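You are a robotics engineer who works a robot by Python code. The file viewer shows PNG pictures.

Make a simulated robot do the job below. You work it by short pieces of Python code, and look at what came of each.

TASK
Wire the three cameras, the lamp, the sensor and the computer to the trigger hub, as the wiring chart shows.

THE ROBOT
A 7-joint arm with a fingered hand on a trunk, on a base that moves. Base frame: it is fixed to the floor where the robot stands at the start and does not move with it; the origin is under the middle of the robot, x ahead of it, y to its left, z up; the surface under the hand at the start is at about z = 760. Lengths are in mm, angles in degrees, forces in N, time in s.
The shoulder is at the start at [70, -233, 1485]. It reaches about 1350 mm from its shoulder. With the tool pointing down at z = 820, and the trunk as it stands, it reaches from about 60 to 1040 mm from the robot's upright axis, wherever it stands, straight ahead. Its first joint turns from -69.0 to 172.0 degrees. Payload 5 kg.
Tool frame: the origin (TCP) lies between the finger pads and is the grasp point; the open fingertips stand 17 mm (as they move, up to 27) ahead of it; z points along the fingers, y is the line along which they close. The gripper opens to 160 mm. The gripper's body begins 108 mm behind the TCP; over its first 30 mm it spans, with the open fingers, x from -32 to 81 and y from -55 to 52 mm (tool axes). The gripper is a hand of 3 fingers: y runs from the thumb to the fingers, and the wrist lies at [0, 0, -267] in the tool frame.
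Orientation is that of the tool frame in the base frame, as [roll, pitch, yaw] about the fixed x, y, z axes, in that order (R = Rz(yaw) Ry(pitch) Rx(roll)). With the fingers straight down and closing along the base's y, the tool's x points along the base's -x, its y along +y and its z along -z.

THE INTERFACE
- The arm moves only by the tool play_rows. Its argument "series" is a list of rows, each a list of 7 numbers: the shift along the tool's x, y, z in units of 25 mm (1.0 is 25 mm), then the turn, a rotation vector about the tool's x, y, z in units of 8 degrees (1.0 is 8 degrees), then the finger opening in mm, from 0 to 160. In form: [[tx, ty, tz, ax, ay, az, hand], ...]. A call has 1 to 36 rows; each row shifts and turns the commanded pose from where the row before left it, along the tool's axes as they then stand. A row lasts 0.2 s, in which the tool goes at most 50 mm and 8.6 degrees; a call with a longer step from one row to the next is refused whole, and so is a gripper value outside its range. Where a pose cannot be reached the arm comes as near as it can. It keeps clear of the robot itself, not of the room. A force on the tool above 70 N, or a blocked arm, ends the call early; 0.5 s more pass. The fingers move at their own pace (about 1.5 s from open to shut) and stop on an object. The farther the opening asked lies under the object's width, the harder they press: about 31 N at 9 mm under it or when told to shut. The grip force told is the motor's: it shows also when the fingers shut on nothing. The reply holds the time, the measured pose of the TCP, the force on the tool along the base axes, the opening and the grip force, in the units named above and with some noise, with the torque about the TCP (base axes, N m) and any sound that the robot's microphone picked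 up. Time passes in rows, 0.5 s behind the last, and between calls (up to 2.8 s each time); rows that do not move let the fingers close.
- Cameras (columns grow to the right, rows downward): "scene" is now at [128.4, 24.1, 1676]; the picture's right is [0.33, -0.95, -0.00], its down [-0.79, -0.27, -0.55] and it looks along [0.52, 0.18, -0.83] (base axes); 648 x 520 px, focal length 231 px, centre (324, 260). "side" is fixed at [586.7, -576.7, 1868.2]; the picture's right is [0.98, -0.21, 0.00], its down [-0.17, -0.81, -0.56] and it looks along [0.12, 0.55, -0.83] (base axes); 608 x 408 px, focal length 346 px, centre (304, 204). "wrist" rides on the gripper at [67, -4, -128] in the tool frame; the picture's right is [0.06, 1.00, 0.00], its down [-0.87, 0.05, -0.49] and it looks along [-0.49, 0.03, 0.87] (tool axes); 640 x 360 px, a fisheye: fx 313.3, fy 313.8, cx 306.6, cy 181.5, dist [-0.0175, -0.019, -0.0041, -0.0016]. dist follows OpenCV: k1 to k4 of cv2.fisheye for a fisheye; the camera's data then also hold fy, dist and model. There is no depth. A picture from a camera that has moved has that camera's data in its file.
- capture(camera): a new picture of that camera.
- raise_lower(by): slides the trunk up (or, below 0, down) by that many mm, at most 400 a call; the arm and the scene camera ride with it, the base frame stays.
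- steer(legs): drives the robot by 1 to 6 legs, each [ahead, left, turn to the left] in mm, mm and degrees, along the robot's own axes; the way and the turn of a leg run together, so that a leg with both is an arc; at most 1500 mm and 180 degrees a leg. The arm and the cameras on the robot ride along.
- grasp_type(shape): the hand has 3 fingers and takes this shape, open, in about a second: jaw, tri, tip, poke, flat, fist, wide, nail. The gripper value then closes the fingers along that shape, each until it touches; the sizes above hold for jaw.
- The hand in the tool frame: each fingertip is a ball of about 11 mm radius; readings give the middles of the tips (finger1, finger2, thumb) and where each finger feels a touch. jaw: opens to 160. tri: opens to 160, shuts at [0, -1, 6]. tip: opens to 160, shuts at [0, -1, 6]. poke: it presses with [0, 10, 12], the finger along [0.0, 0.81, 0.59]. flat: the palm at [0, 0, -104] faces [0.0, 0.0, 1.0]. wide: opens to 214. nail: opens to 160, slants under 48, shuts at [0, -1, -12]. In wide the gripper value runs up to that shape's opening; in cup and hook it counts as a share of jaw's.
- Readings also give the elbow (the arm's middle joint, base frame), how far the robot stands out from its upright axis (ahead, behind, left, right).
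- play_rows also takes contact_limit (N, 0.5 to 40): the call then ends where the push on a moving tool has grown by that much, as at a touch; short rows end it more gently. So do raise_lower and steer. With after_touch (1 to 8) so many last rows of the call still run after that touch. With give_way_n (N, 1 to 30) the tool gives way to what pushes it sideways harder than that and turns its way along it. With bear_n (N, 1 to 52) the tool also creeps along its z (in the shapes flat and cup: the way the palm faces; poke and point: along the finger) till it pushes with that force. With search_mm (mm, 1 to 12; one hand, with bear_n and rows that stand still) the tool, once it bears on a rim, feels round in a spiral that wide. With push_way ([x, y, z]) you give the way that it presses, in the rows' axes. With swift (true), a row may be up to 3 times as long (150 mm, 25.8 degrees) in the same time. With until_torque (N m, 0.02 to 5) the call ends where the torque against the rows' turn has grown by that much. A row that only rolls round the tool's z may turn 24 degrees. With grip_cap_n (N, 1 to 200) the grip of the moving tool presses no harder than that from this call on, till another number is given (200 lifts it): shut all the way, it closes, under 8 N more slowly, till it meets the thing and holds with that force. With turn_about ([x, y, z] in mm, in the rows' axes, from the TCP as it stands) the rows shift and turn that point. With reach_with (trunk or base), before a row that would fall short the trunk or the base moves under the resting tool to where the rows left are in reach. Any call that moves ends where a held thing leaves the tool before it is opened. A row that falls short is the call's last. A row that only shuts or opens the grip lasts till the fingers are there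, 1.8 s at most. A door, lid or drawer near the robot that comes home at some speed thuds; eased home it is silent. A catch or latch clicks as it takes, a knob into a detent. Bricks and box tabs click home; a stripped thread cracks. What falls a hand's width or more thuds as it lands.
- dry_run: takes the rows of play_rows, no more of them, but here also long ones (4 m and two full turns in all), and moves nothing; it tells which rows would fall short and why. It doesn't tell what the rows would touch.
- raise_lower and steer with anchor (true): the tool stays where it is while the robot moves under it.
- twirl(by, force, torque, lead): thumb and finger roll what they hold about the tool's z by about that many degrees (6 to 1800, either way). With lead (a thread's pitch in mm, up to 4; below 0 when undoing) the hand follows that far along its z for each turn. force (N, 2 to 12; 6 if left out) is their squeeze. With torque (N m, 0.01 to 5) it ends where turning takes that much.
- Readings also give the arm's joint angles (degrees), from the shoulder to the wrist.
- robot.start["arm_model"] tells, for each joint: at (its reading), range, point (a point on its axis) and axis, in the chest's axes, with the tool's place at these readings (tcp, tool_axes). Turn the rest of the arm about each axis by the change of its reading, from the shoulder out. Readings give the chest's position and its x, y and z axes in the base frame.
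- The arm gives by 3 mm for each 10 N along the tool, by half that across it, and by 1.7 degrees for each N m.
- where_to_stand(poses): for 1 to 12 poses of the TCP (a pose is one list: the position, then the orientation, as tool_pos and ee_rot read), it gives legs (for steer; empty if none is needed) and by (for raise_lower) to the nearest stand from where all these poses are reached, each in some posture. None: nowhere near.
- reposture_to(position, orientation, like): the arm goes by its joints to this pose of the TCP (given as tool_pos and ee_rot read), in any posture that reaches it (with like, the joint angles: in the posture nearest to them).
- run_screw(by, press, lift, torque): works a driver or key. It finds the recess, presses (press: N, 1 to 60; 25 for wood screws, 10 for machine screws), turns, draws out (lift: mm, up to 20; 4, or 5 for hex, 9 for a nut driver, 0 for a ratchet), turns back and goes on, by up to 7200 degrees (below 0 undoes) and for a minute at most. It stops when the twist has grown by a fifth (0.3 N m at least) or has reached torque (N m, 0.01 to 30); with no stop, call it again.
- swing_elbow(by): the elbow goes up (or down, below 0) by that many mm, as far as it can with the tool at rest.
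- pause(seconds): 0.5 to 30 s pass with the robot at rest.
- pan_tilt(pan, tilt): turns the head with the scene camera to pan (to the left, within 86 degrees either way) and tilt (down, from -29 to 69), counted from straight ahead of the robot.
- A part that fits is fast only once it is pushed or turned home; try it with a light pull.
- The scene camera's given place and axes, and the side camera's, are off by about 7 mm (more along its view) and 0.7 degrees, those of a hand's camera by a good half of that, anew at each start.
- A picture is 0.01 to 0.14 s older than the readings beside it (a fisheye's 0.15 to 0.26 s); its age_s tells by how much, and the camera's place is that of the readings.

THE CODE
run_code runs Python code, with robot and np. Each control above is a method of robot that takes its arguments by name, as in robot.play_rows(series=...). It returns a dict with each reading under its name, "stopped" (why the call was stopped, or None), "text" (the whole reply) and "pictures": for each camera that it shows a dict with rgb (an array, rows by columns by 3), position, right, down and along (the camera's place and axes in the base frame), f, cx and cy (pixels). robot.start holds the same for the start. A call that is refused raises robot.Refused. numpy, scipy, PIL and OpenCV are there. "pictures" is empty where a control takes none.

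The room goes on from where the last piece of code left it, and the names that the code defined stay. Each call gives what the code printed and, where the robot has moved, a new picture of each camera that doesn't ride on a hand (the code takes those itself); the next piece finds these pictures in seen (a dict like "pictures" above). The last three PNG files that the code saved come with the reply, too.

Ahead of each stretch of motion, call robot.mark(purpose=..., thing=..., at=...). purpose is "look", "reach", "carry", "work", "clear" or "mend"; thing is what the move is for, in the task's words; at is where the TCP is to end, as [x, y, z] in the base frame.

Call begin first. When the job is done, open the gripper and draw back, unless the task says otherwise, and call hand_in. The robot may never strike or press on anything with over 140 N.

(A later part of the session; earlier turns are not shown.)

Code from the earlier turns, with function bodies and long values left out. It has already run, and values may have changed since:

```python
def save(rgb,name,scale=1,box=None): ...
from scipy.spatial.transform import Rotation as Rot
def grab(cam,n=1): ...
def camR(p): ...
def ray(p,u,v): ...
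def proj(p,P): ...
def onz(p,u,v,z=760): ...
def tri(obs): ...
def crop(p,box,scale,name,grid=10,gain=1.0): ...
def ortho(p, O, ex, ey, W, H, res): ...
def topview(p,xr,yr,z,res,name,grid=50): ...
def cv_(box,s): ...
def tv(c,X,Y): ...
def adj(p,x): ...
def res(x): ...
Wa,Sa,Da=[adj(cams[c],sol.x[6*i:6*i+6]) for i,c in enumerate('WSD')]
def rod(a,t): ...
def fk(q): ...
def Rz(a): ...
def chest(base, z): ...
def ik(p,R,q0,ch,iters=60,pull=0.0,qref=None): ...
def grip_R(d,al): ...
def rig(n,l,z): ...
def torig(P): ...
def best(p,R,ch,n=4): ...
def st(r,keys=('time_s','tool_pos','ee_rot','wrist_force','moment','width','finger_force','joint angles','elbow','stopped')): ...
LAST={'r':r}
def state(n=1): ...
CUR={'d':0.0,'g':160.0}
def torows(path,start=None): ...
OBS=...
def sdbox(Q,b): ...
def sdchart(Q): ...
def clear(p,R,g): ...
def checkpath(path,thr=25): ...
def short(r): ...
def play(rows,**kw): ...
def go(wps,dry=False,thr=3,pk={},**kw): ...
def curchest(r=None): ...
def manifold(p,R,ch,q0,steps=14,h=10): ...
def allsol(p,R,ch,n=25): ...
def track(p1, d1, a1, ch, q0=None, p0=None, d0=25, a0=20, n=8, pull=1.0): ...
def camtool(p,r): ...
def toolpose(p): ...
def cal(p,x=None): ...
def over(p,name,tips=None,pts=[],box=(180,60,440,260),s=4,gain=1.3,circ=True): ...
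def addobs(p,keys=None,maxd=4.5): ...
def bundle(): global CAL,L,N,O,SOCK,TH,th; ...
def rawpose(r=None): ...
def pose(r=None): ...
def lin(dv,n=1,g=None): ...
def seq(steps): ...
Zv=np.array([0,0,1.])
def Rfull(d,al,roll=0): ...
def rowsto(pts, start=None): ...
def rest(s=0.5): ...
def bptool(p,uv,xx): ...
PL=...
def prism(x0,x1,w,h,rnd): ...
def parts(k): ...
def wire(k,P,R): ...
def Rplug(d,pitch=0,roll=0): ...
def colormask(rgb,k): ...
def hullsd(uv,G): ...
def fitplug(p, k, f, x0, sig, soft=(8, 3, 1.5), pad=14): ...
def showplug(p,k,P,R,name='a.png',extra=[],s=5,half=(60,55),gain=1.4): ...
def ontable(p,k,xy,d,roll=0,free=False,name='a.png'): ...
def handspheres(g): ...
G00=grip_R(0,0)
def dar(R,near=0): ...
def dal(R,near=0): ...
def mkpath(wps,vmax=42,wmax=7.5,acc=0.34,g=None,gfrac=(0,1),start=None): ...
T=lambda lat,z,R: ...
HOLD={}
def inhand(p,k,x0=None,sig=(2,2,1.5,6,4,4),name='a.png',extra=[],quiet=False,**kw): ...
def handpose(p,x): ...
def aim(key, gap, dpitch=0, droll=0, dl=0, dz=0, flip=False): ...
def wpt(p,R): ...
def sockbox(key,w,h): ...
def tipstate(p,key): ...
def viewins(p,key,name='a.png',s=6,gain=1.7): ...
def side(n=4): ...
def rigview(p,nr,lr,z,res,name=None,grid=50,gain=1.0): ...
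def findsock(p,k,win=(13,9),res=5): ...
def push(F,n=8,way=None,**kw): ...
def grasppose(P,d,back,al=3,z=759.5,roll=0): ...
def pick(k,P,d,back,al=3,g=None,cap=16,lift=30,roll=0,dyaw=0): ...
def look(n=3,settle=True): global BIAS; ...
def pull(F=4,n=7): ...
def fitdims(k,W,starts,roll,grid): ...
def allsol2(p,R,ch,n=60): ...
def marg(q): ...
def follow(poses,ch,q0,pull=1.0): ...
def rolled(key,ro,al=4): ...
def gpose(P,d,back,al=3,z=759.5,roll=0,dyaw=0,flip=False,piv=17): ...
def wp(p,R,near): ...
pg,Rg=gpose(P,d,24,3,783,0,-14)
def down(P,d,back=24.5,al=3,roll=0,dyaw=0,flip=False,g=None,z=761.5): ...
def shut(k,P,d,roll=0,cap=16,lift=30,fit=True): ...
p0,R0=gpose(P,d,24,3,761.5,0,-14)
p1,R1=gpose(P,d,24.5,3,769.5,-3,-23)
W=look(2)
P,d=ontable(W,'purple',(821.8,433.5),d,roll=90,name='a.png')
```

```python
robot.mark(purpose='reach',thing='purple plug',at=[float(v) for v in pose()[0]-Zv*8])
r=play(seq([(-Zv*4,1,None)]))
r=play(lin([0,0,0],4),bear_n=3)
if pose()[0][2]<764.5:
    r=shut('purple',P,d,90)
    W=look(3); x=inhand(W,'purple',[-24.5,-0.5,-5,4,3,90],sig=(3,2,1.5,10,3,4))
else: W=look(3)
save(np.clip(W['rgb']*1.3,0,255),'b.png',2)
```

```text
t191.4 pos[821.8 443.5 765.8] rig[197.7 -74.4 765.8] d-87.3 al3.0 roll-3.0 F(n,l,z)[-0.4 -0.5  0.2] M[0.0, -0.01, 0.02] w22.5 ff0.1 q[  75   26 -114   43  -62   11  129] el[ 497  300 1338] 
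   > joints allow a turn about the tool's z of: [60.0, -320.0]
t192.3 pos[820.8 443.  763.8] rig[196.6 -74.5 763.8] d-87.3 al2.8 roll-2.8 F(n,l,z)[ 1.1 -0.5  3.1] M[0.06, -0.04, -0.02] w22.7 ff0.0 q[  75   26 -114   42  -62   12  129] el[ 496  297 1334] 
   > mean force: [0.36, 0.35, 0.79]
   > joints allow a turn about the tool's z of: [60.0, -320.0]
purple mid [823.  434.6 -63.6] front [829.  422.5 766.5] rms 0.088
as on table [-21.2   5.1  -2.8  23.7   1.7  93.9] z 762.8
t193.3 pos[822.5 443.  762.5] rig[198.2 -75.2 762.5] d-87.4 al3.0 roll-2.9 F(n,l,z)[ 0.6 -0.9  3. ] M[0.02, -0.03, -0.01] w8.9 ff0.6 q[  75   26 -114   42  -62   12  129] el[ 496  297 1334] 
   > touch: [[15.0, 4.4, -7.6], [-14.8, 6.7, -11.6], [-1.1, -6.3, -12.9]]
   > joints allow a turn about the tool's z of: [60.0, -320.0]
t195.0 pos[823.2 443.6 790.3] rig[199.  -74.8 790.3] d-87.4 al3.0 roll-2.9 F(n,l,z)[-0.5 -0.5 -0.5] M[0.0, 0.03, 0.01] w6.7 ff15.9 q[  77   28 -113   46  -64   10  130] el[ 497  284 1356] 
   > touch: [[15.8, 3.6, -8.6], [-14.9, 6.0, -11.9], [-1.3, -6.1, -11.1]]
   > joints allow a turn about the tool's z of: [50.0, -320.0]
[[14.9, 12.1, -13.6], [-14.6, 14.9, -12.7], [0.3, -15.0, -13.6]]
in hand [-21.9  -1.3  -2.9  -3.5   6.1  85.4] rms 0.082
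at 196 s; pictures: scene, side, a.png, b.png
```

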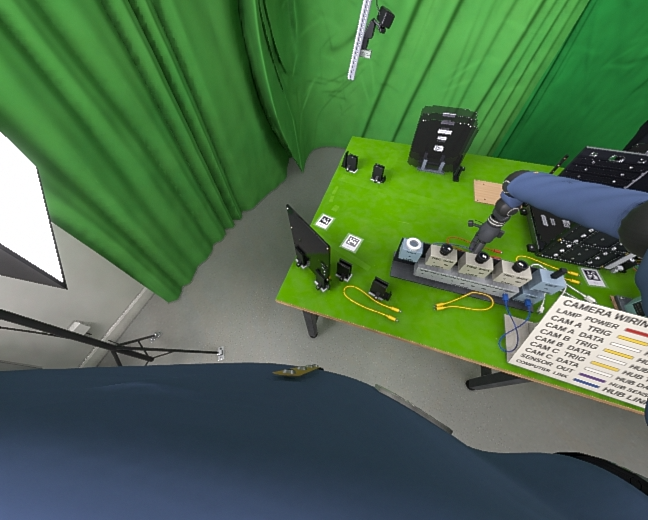

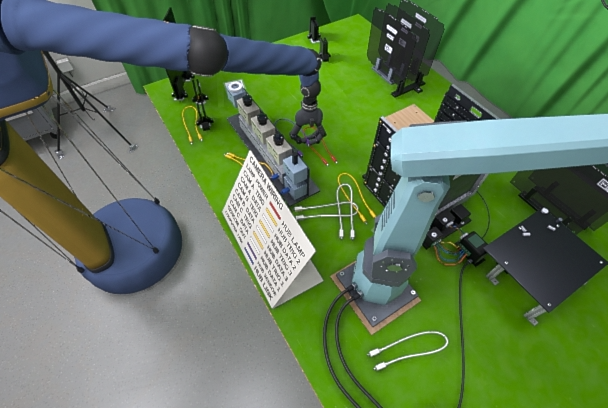

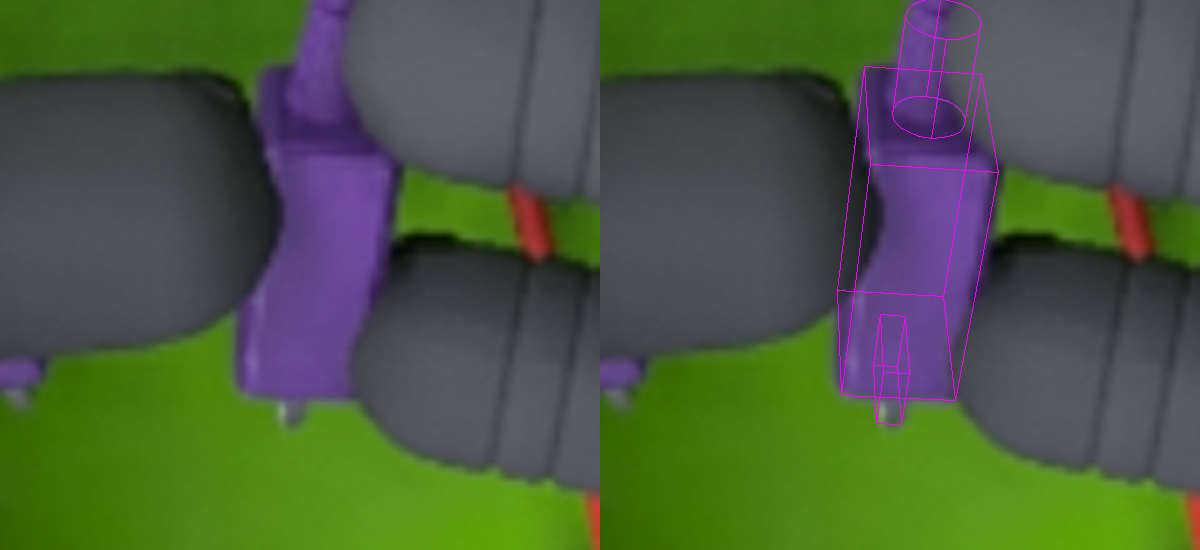

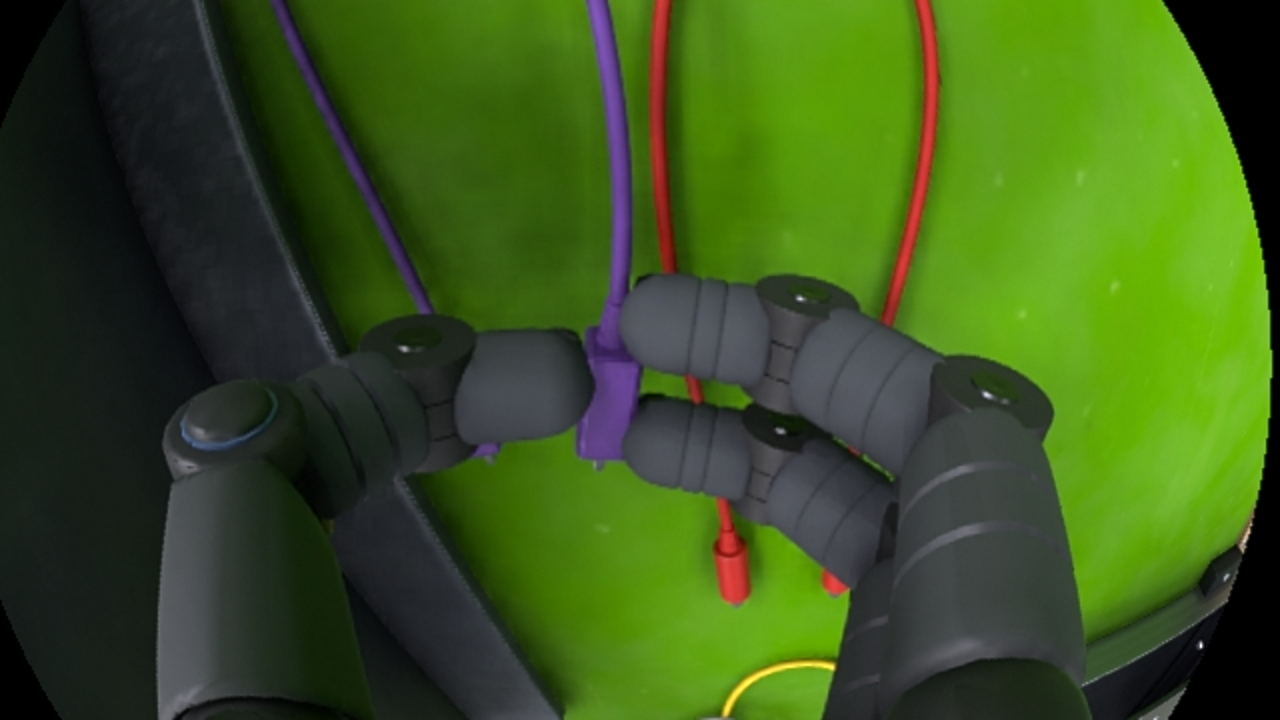

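```python
def armclear(path,q0=None,ch=None,thr=60,every=2):
    # rough: follow the path with my own IK, forearm and upper arm as capsules
    ch=ch or curchest(); q=np.array(LAST['r']['joint angles'] if q0 is None else q0,float); o={}; ee=0
    for i,(p,R,*_) in enumerate(path):
        q,e,P=ik(p,R,q,ch,25,0.5); ee=max(ee,e)
        if i%every and i!=len(path)-1: continue
        w=p-R[:,2]*267; el=P[3]; Q=torig(np.array([w+(el-w)*k for k in np.linspace(0,1,12)]+[el+(P[0]-el)*k for k in np.linspace(0,1,8)])); rad=np.r_[np.linspace(42,62,12),np.full(8,70)]
        c={k:(sdbox(Q,b)-rad).min() for k,b in OBS.items()}; c['chart']=(sdchart(Q)-rad).min()
        for k,v in c.items():
            if v<o.get(k,(1e9,))[0]: o[k]=(round(float(v)),i)
    print('arm near:',{k:v for k,v in o.items() if v[0]<thr},'ik err',round(ee,1),'q',q.round(),'elbow',torig(P[3]).round())
HOLD['x']=x
wps=[(rig(225,-40,880),-55,3,0),(rig(270,130,990),25,3,-15),(rig(262,290,1005),95,3,-60),(rig(250,345,985),110,3,-88)]
w5=(rig(225,378,790),110,3,-50)
go(wps+[w5],dry=True); armclear(mkpath(wps+[w5]))
```

```text
39 rows (not run)
every row is in reach
fingertips at the last pose, as now bent (base frame): [[682.0, 859.0, 789.0], [670.0, 886.0, 788.0], [692.0, 878.0, 811.0]]
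arm near: {'rig': (20, 38), 'lens': (8, 38)} ik err 34.8 q [ 48.  21. -83.  78.  -1. -54. -96.] elbow [-252.  -47. 1125.]
at 196 s; pictures: scene, side
```

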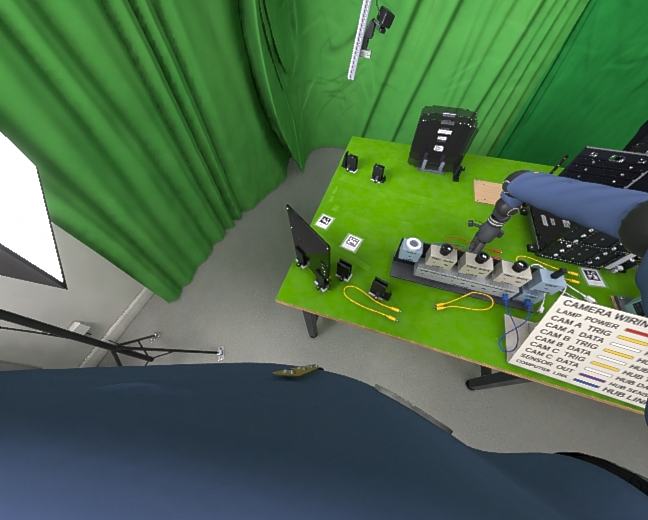

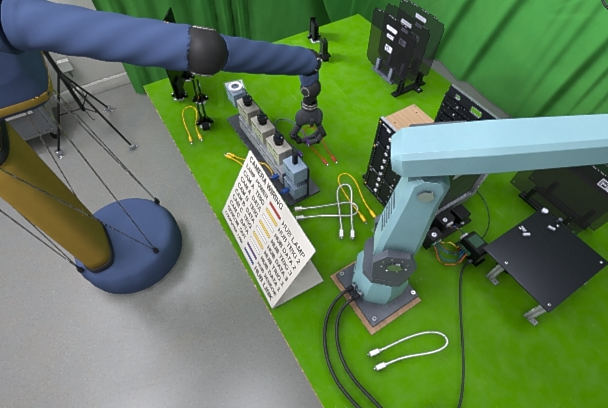

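```python
wps=[(rig(225,-40,880),-55,3,0),(rig(265,140,990),25,3,-15),(rig(255,320,1020),95,3,-60),(rig(240,390,1000),110,3,-86)]
w5=(rig(225,425,790),108,3,-50)
armclear(mkpath(wps+[w5]))
robot.mark(purpose='carry',thing='purple cable, turning it flat',at=[float(v) for v in w5[0]])
r=go(wps)
W=look(3); x=inhand(W,'purple',HOLD['x'],sig=(3,2,1.5,10,3,4))
D=side(4); crop(D,(200,40,400,190),6,'b.png',0,1.3)
S=grab('scene',6); crop(S,(360,200,560,310),6,'c.png',0,1.2)
```

```text
arm near: {'rig': (48, 38), 'lens': (33, 38), 'clamp2': (49, 36), 'plate': (57, 38)} ik err 33.4 q [ 52.  16. -90.  75.  -4. -57. -86.] elbow [-219.   -4. 1147.]
t203.3 pos[ 707.5  884.  1006.8] rig[ 241.2  378.6 1006.8] d105.8 al5.2 roll-82.3 F(n,l,z)[-0.5 -0.1 -0.7] M[-0.01, 0.0, 0.0] w6.5 ff16.3 q[  93    2 -147   92  -14  -80  -19] el[ 486  520 1488] 
   > touch: [[13.2, 2.9, -6.8], [-14.9, 6.0, -12.3], [-1.9, -5.3, -10.6]]
   > out of reach, approached as far as the arm can: row 32 (row 32: joint 3 at its end (1 is at the shoulder); short by 5.0 mm and 2.0 degrees)
   > joints allow a turn about the tool's z of: [350.0, -160.0]
in hand [-22.2  -1.8  -2.8  -5.1   7.8  85.3] rms 0.131
at 204 s; pictures: scene, side, a.png, b.png, c.png
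```

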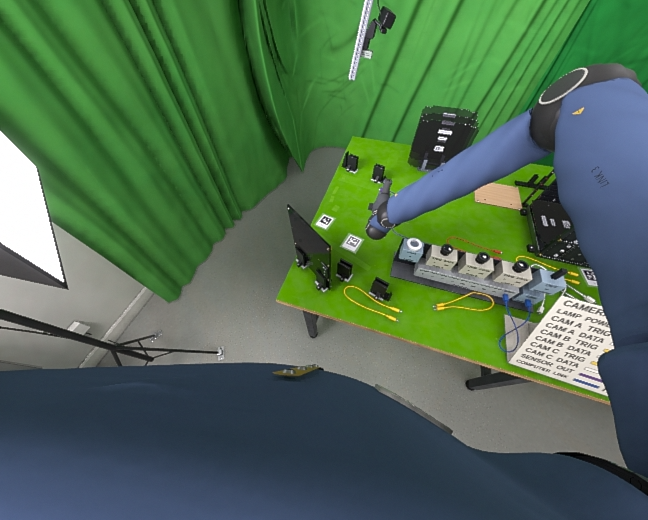

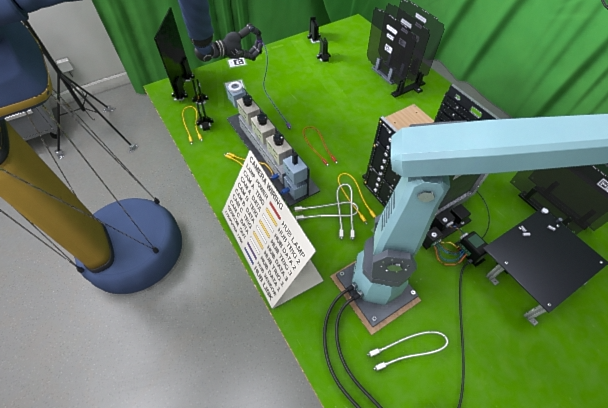

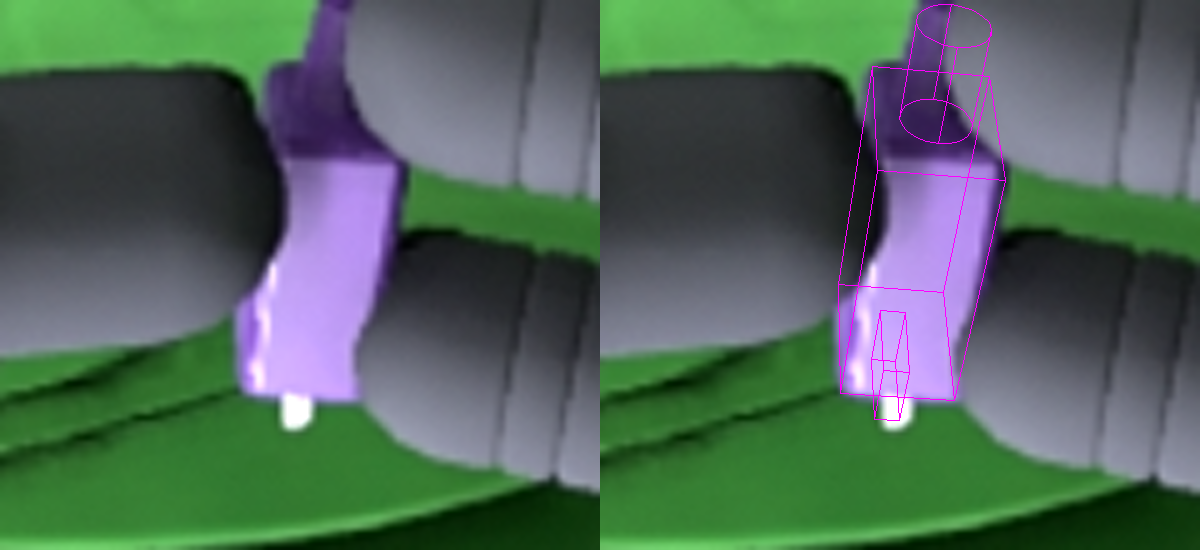

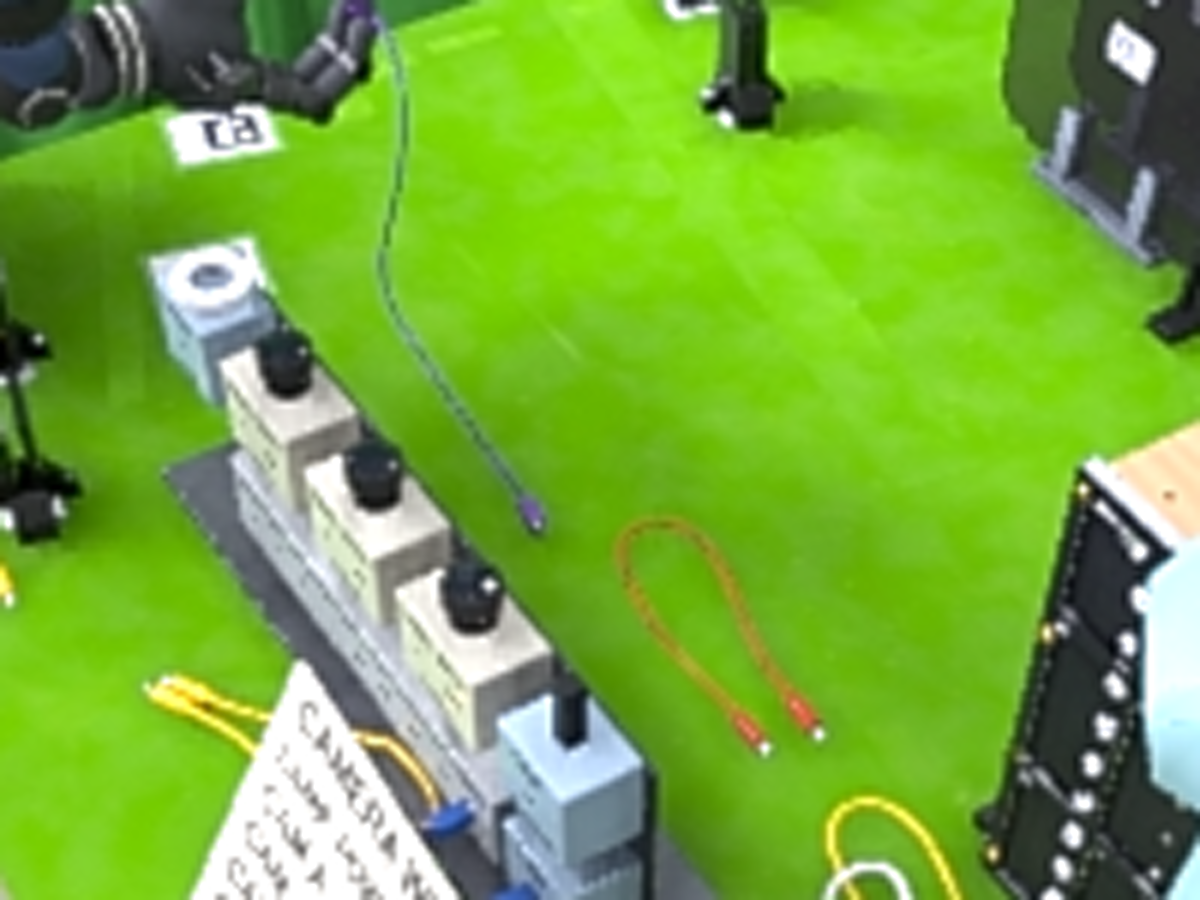

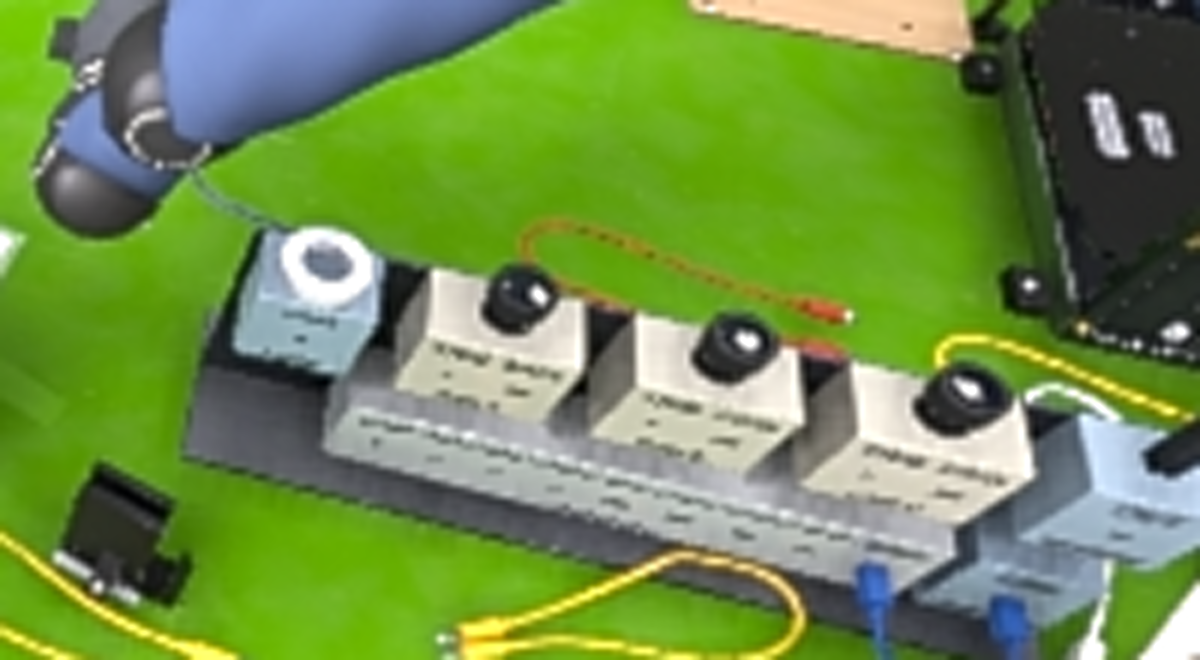

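```python
wps=[(rig(262,440,880),104,3,-64),(rig(268,455,796),102,3,-54)]
go(wps,dry=True); armclear(mkpath(wps))
robot.mark(purpose='carry',thing='purple plug, laying it flat',at=[float(v) for v in rig(268,455,788)])
r=go(wps)
W=look(3); save(np.clip(W['rgb']*1.3,0,255),'a.png',2)
D=side(4); crop(D,(200,20,400,170),6,'b.png',0,1.3)
```

```text
near: {'plate': (8, 6)}
8 rows (not run)
every row is in reach
fingertips at the last pose, as now bent (base frame): [[692.0, 946.0, 794.0], [684.0, 975.0, 792.0], [702.0, 963.0, 816.0]]
arm near: {'lens': (51, 7), 'plate': (24, 4)} ik err 0.0 q [ 57.   9. -96.  65.  -4. -59. -76.] elbow [-188.   68. 1176.]
near: {'plate': (8, 6)}
t205.9 pos[706.5 962.5 797.2] rig[267.2 452.6 797.2] d102.2 al2.9 roll-54.1 F(n,l,z)[0.6 0.6 0.4] M[0.0, 0.03, 0.0] w6.4 ff15.9 q[  74    1 -125   65  -28  -52  -27] el[ 449  537 1308] 
   > touch: [[13.1, 4.5, -6.6], [-14.8, 6.2, -12.1], [-3.5, -5.7, -9.4]]
   > joints allow a turn about the tool's z of: [260.0, -170.0]
at 206 s; pictures: scene, side, a.png, b.png
```

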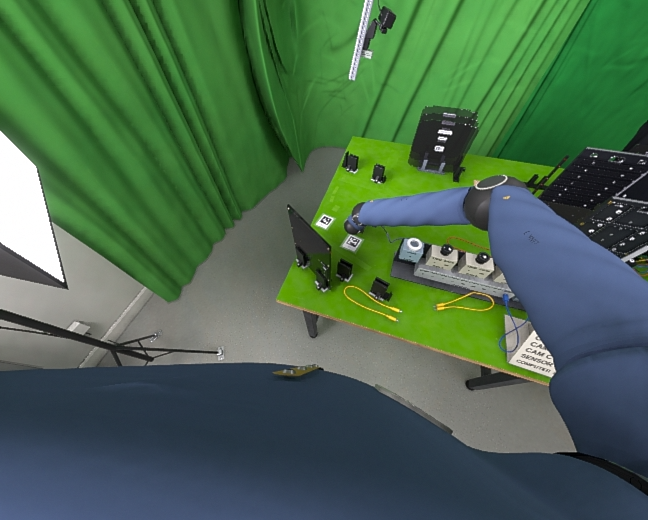

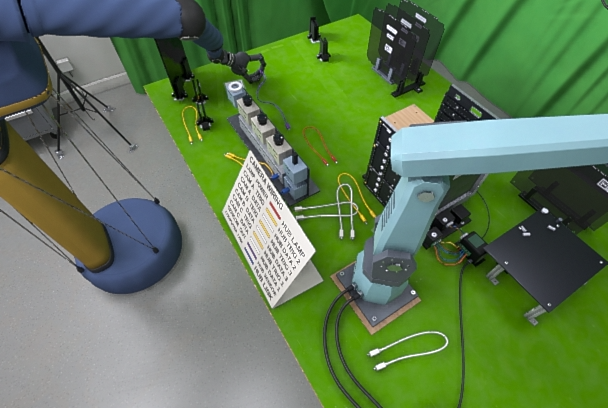

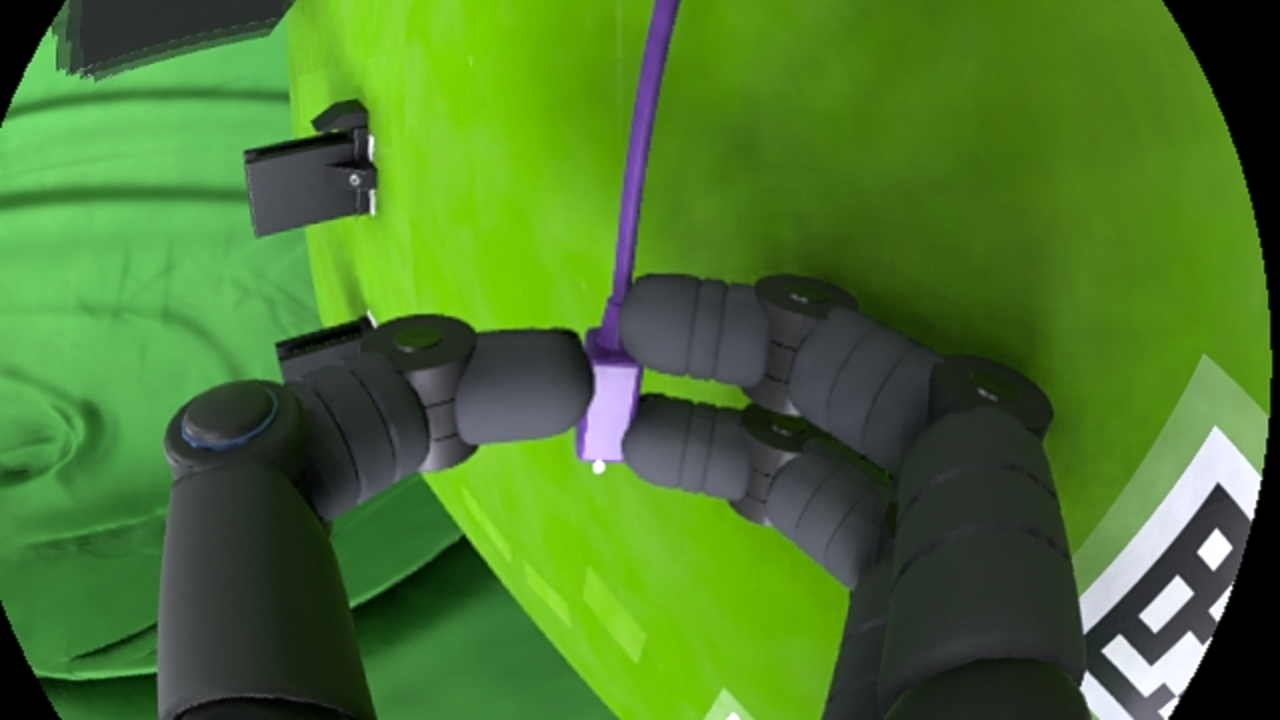

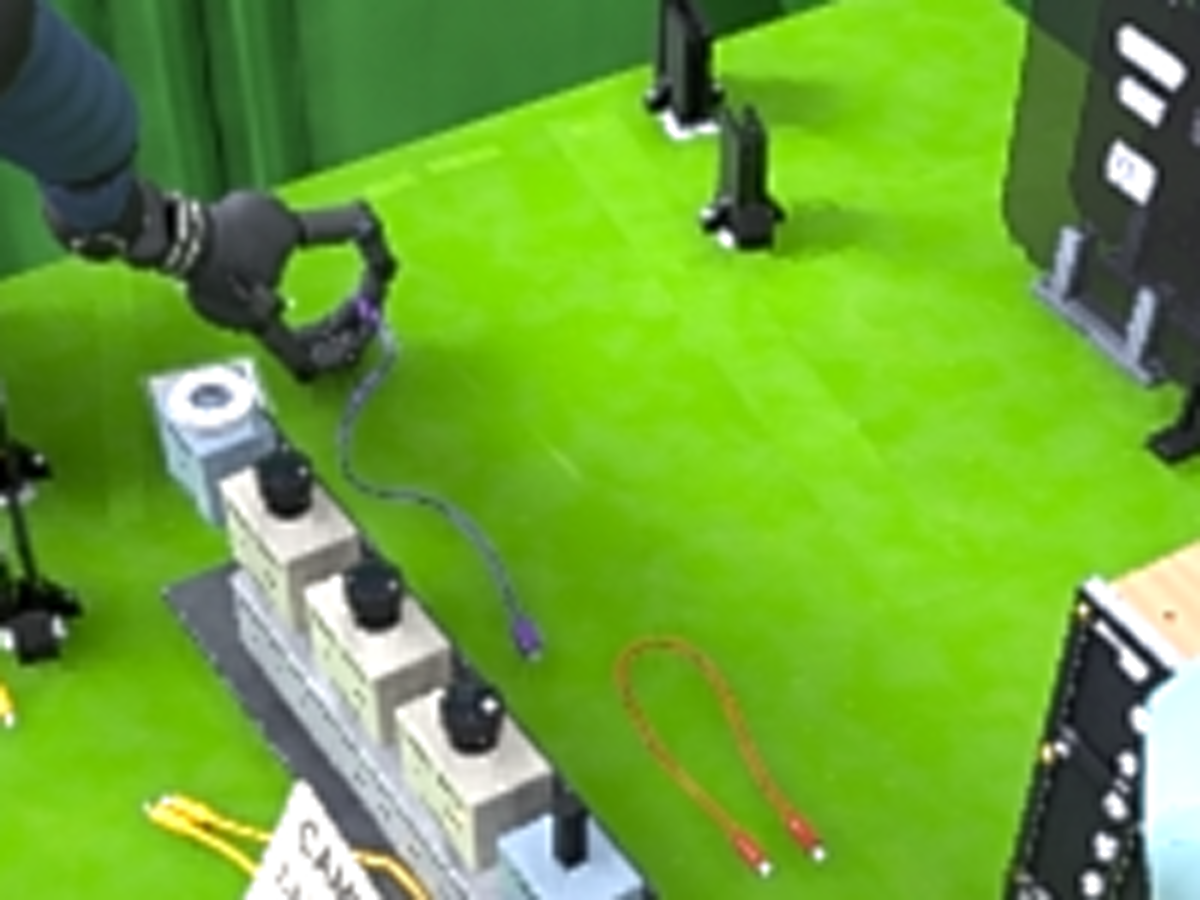

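```python
r=play(seq([(-Zv*10,2,0),(0*Zv,1,0)]))
CUR['g']=8
r=play(seq([(Zv*2,2,22)]))
W=look(3); save(np.clip(W['rgb']*1.3,0,255),'a.png',2)
crop(W,(250,130,370,260),8,'b.png',0,1.3)
```

```text
t207.1 pos[706.9 965.9 789.3] rig[268.7 455.7 789.3] d102.2 al2.9 roll-53.5 F(n,l,z)[-0.   0.5 12.2] M[-0.17, 0.65, 0.05] w6.1 ff16.8 q[  73    0 -125   64  -28  -51  -27] el[ 445  537 1304] 
   > touch: [[12.0, 2.6, -5.2], [-13.6, 5.4, -12.0], [-3.3, -6.1, -10.5]]
   > joints allow a turn about the tool's z of: [260.0, -170.0]
t208.3 pos[709.6 966.7 792.3] rig[271.5 455.5 792.3] d102.2 al2.7 roll-53.5 F(n,l,z)[ 4.8 -0.3 14.9] M[-0.14, 0.41, 0.04] w16.2 ff0.1 q[  73    1 -125   64  -28  -51  -27] el[ 444  539 1306] 
   > touch: [[16.1, 50.3, -12.6], [-14.5, 51.6, -13.8], -]
   > joints allow a turn about the tool's z of: [260.0, -170.0]
at 209 s; pictures: scene, side, a.png, b.png
```

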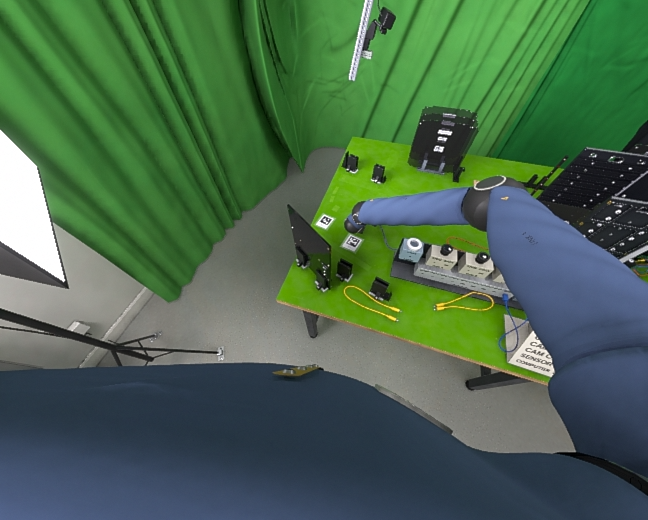

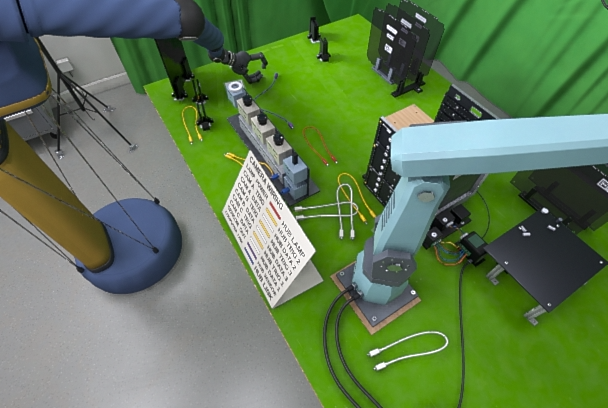

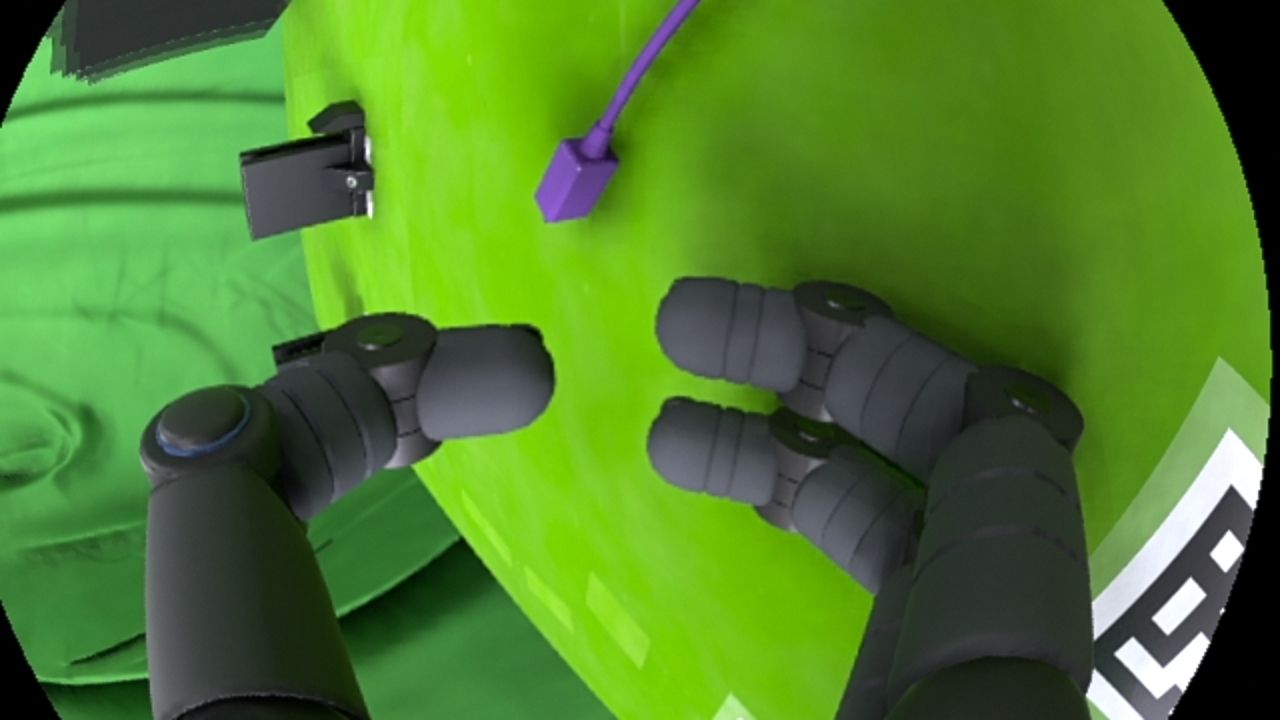

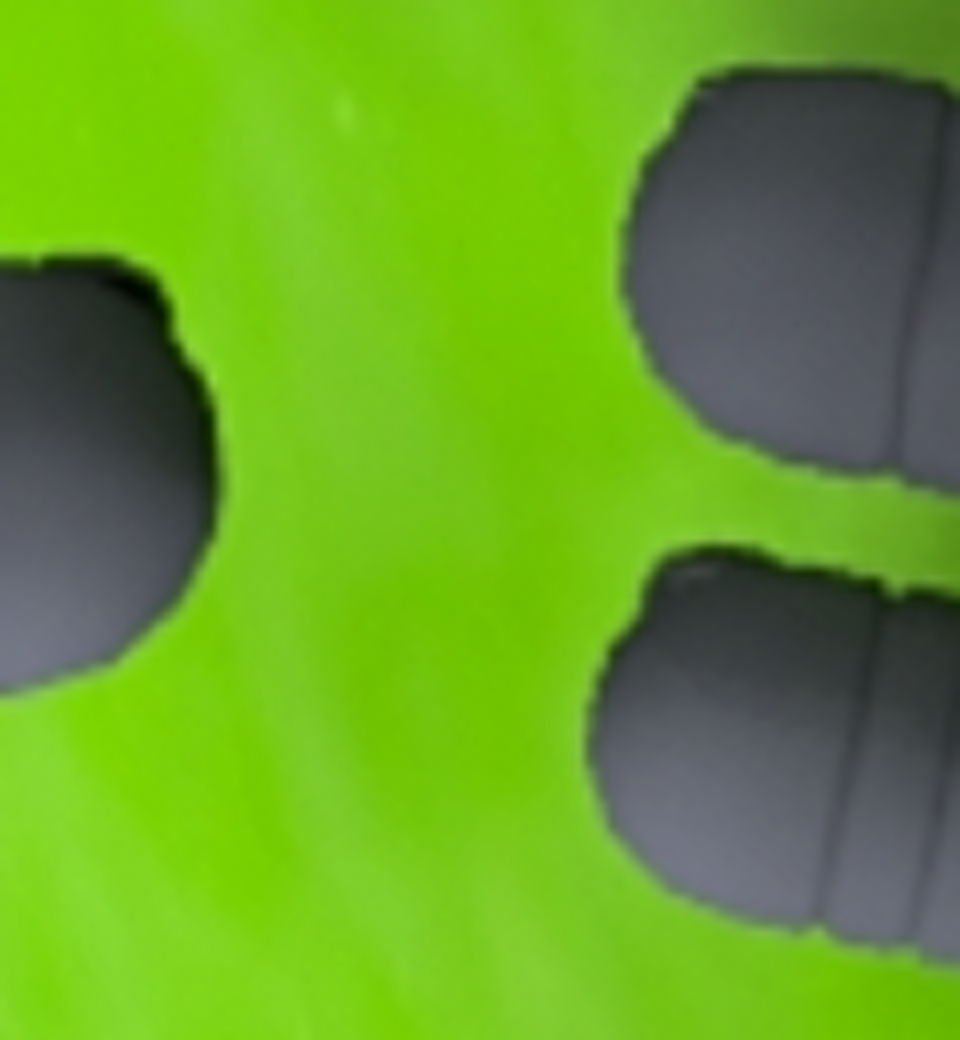

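```python
q=cal(W); c=onz(q,(288,90),766); print(c,torig(c))
ims=[]
for ro in (0,90):
    P,d=ontable(W,'purple',c[:2],75,roll=ro,name='a.png' if ro==0 else 'b.png')
crop(W,(255,45,325,125),12,'c.png',0,1.3)
```

```text
Traceback (most recent call last):
  File "code92", line 2, in <module>
    q=cal(W); c=onz(q,(288,90),766); print(c,torig(c))
                ~~~^^^^^^^^^^^^^^^^
  File "code2", line 34, in onz
    d=ray(p,u,v); return p['position']+d*(z-p['position'][2])/d[2]
  File "code2", line 15, in ray
    x=(u-p['cx'])/p['f']; y=(v-p['cy'])/p.get('fy',p['f'])
       ~^~~~~~~~
TypeError: unsupported operand type(s) for -: 'tuple' and 'float'
at 209 s; pictures: none, as the robot has not moved
```

```python
q=cal(W); c=onz(q,288,90,766); print(c,torig(c))
for ro in (0,90):
    P,d=ontable(W,'purple',c[:2],75,roll=ro,name='a.png' if ro==0 else 'b.png')
crop(W,(255,45,325,125),12,'c.png',0,1.3)
```

```text
[772.79714202 956.9945908  766.        ] [327.5516646  424.75983706 766.        ]
purple mid [777.1 959.4  59.8] front [783.9 971.  764.4] rms 0.229
purple mid [773.4 956.9  66.3] front [778.9 969.3 766.5] rms 0.105
at 209 s; pictures: a.png, b.png, c.png
```

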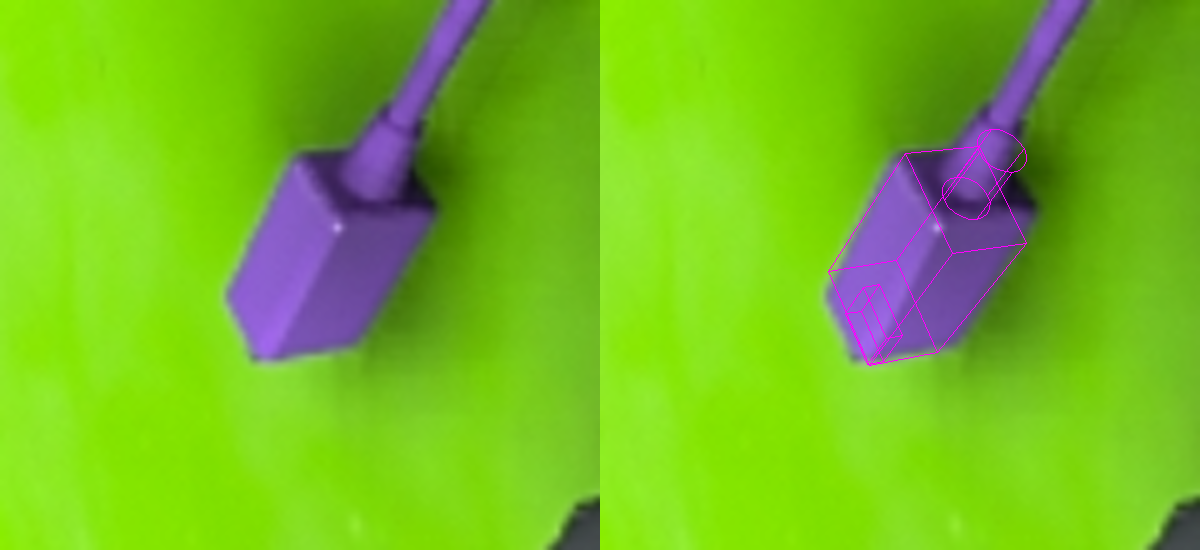

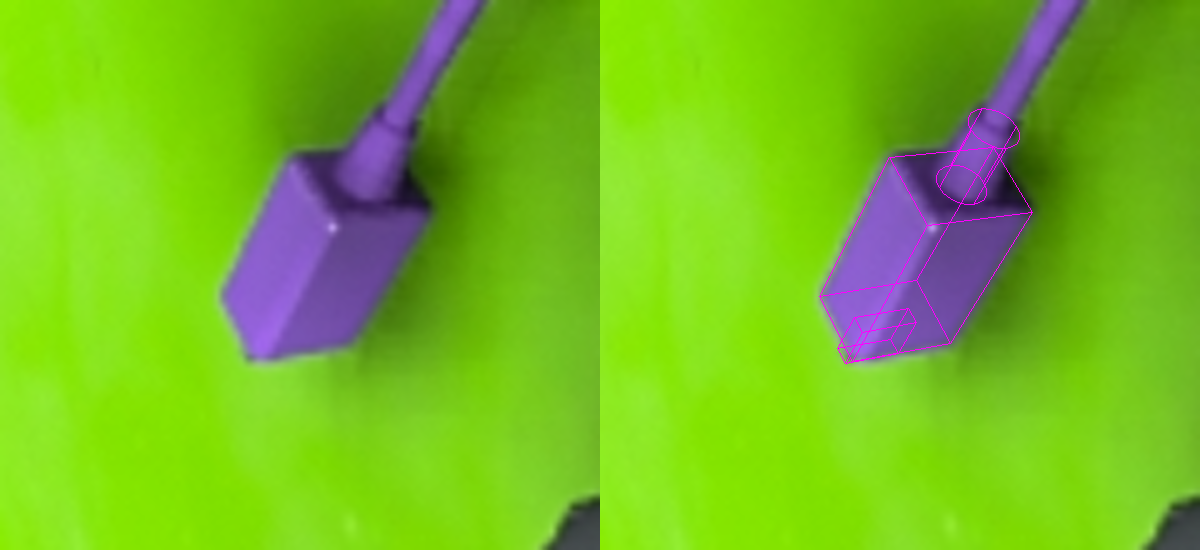

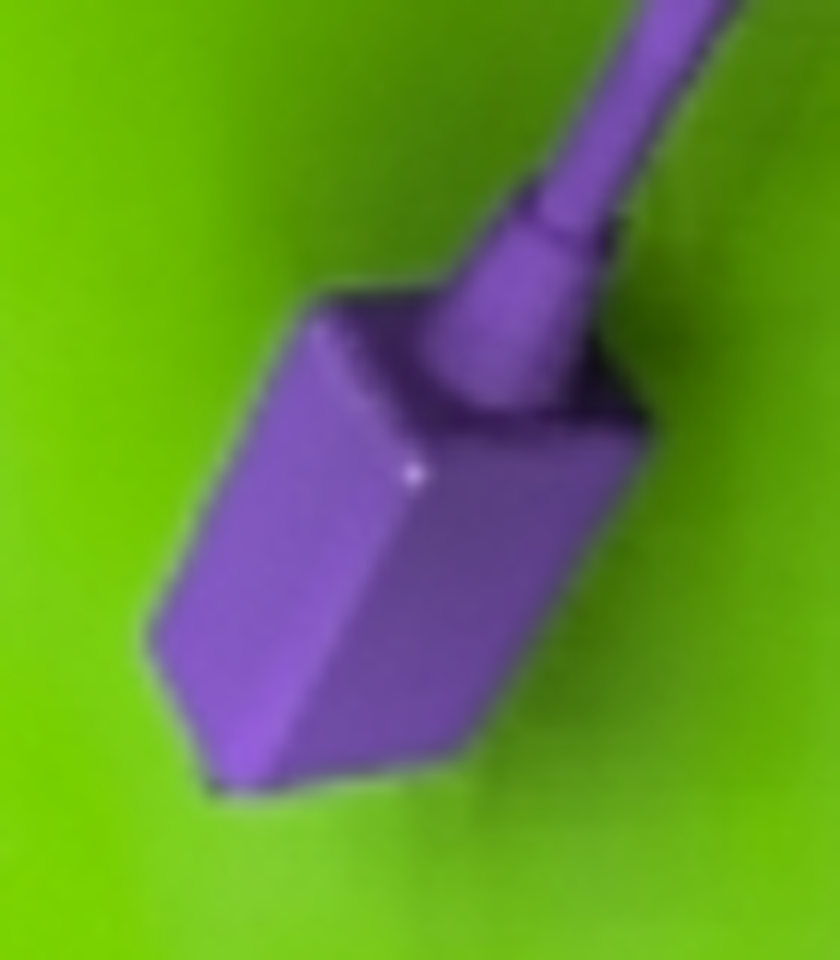

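```python
D=side(30); crop(D,(274,112,304,138),36,'a.png',0,1.2)
rigview(D,(100,400),(-100,520),763,2,'b.png',50,1.2)
u=proj(Da,rig(195,-86,766)); print(u); crop(Da,(int(u[0])-18,int(u[1])-13,int(u[0])+12,int(u[1])+13),36,'c.png',0,1.2)
```

```text
[307.30280058 147.42943094]
at 209 s; pictures: a.png, b.png, c.png
```

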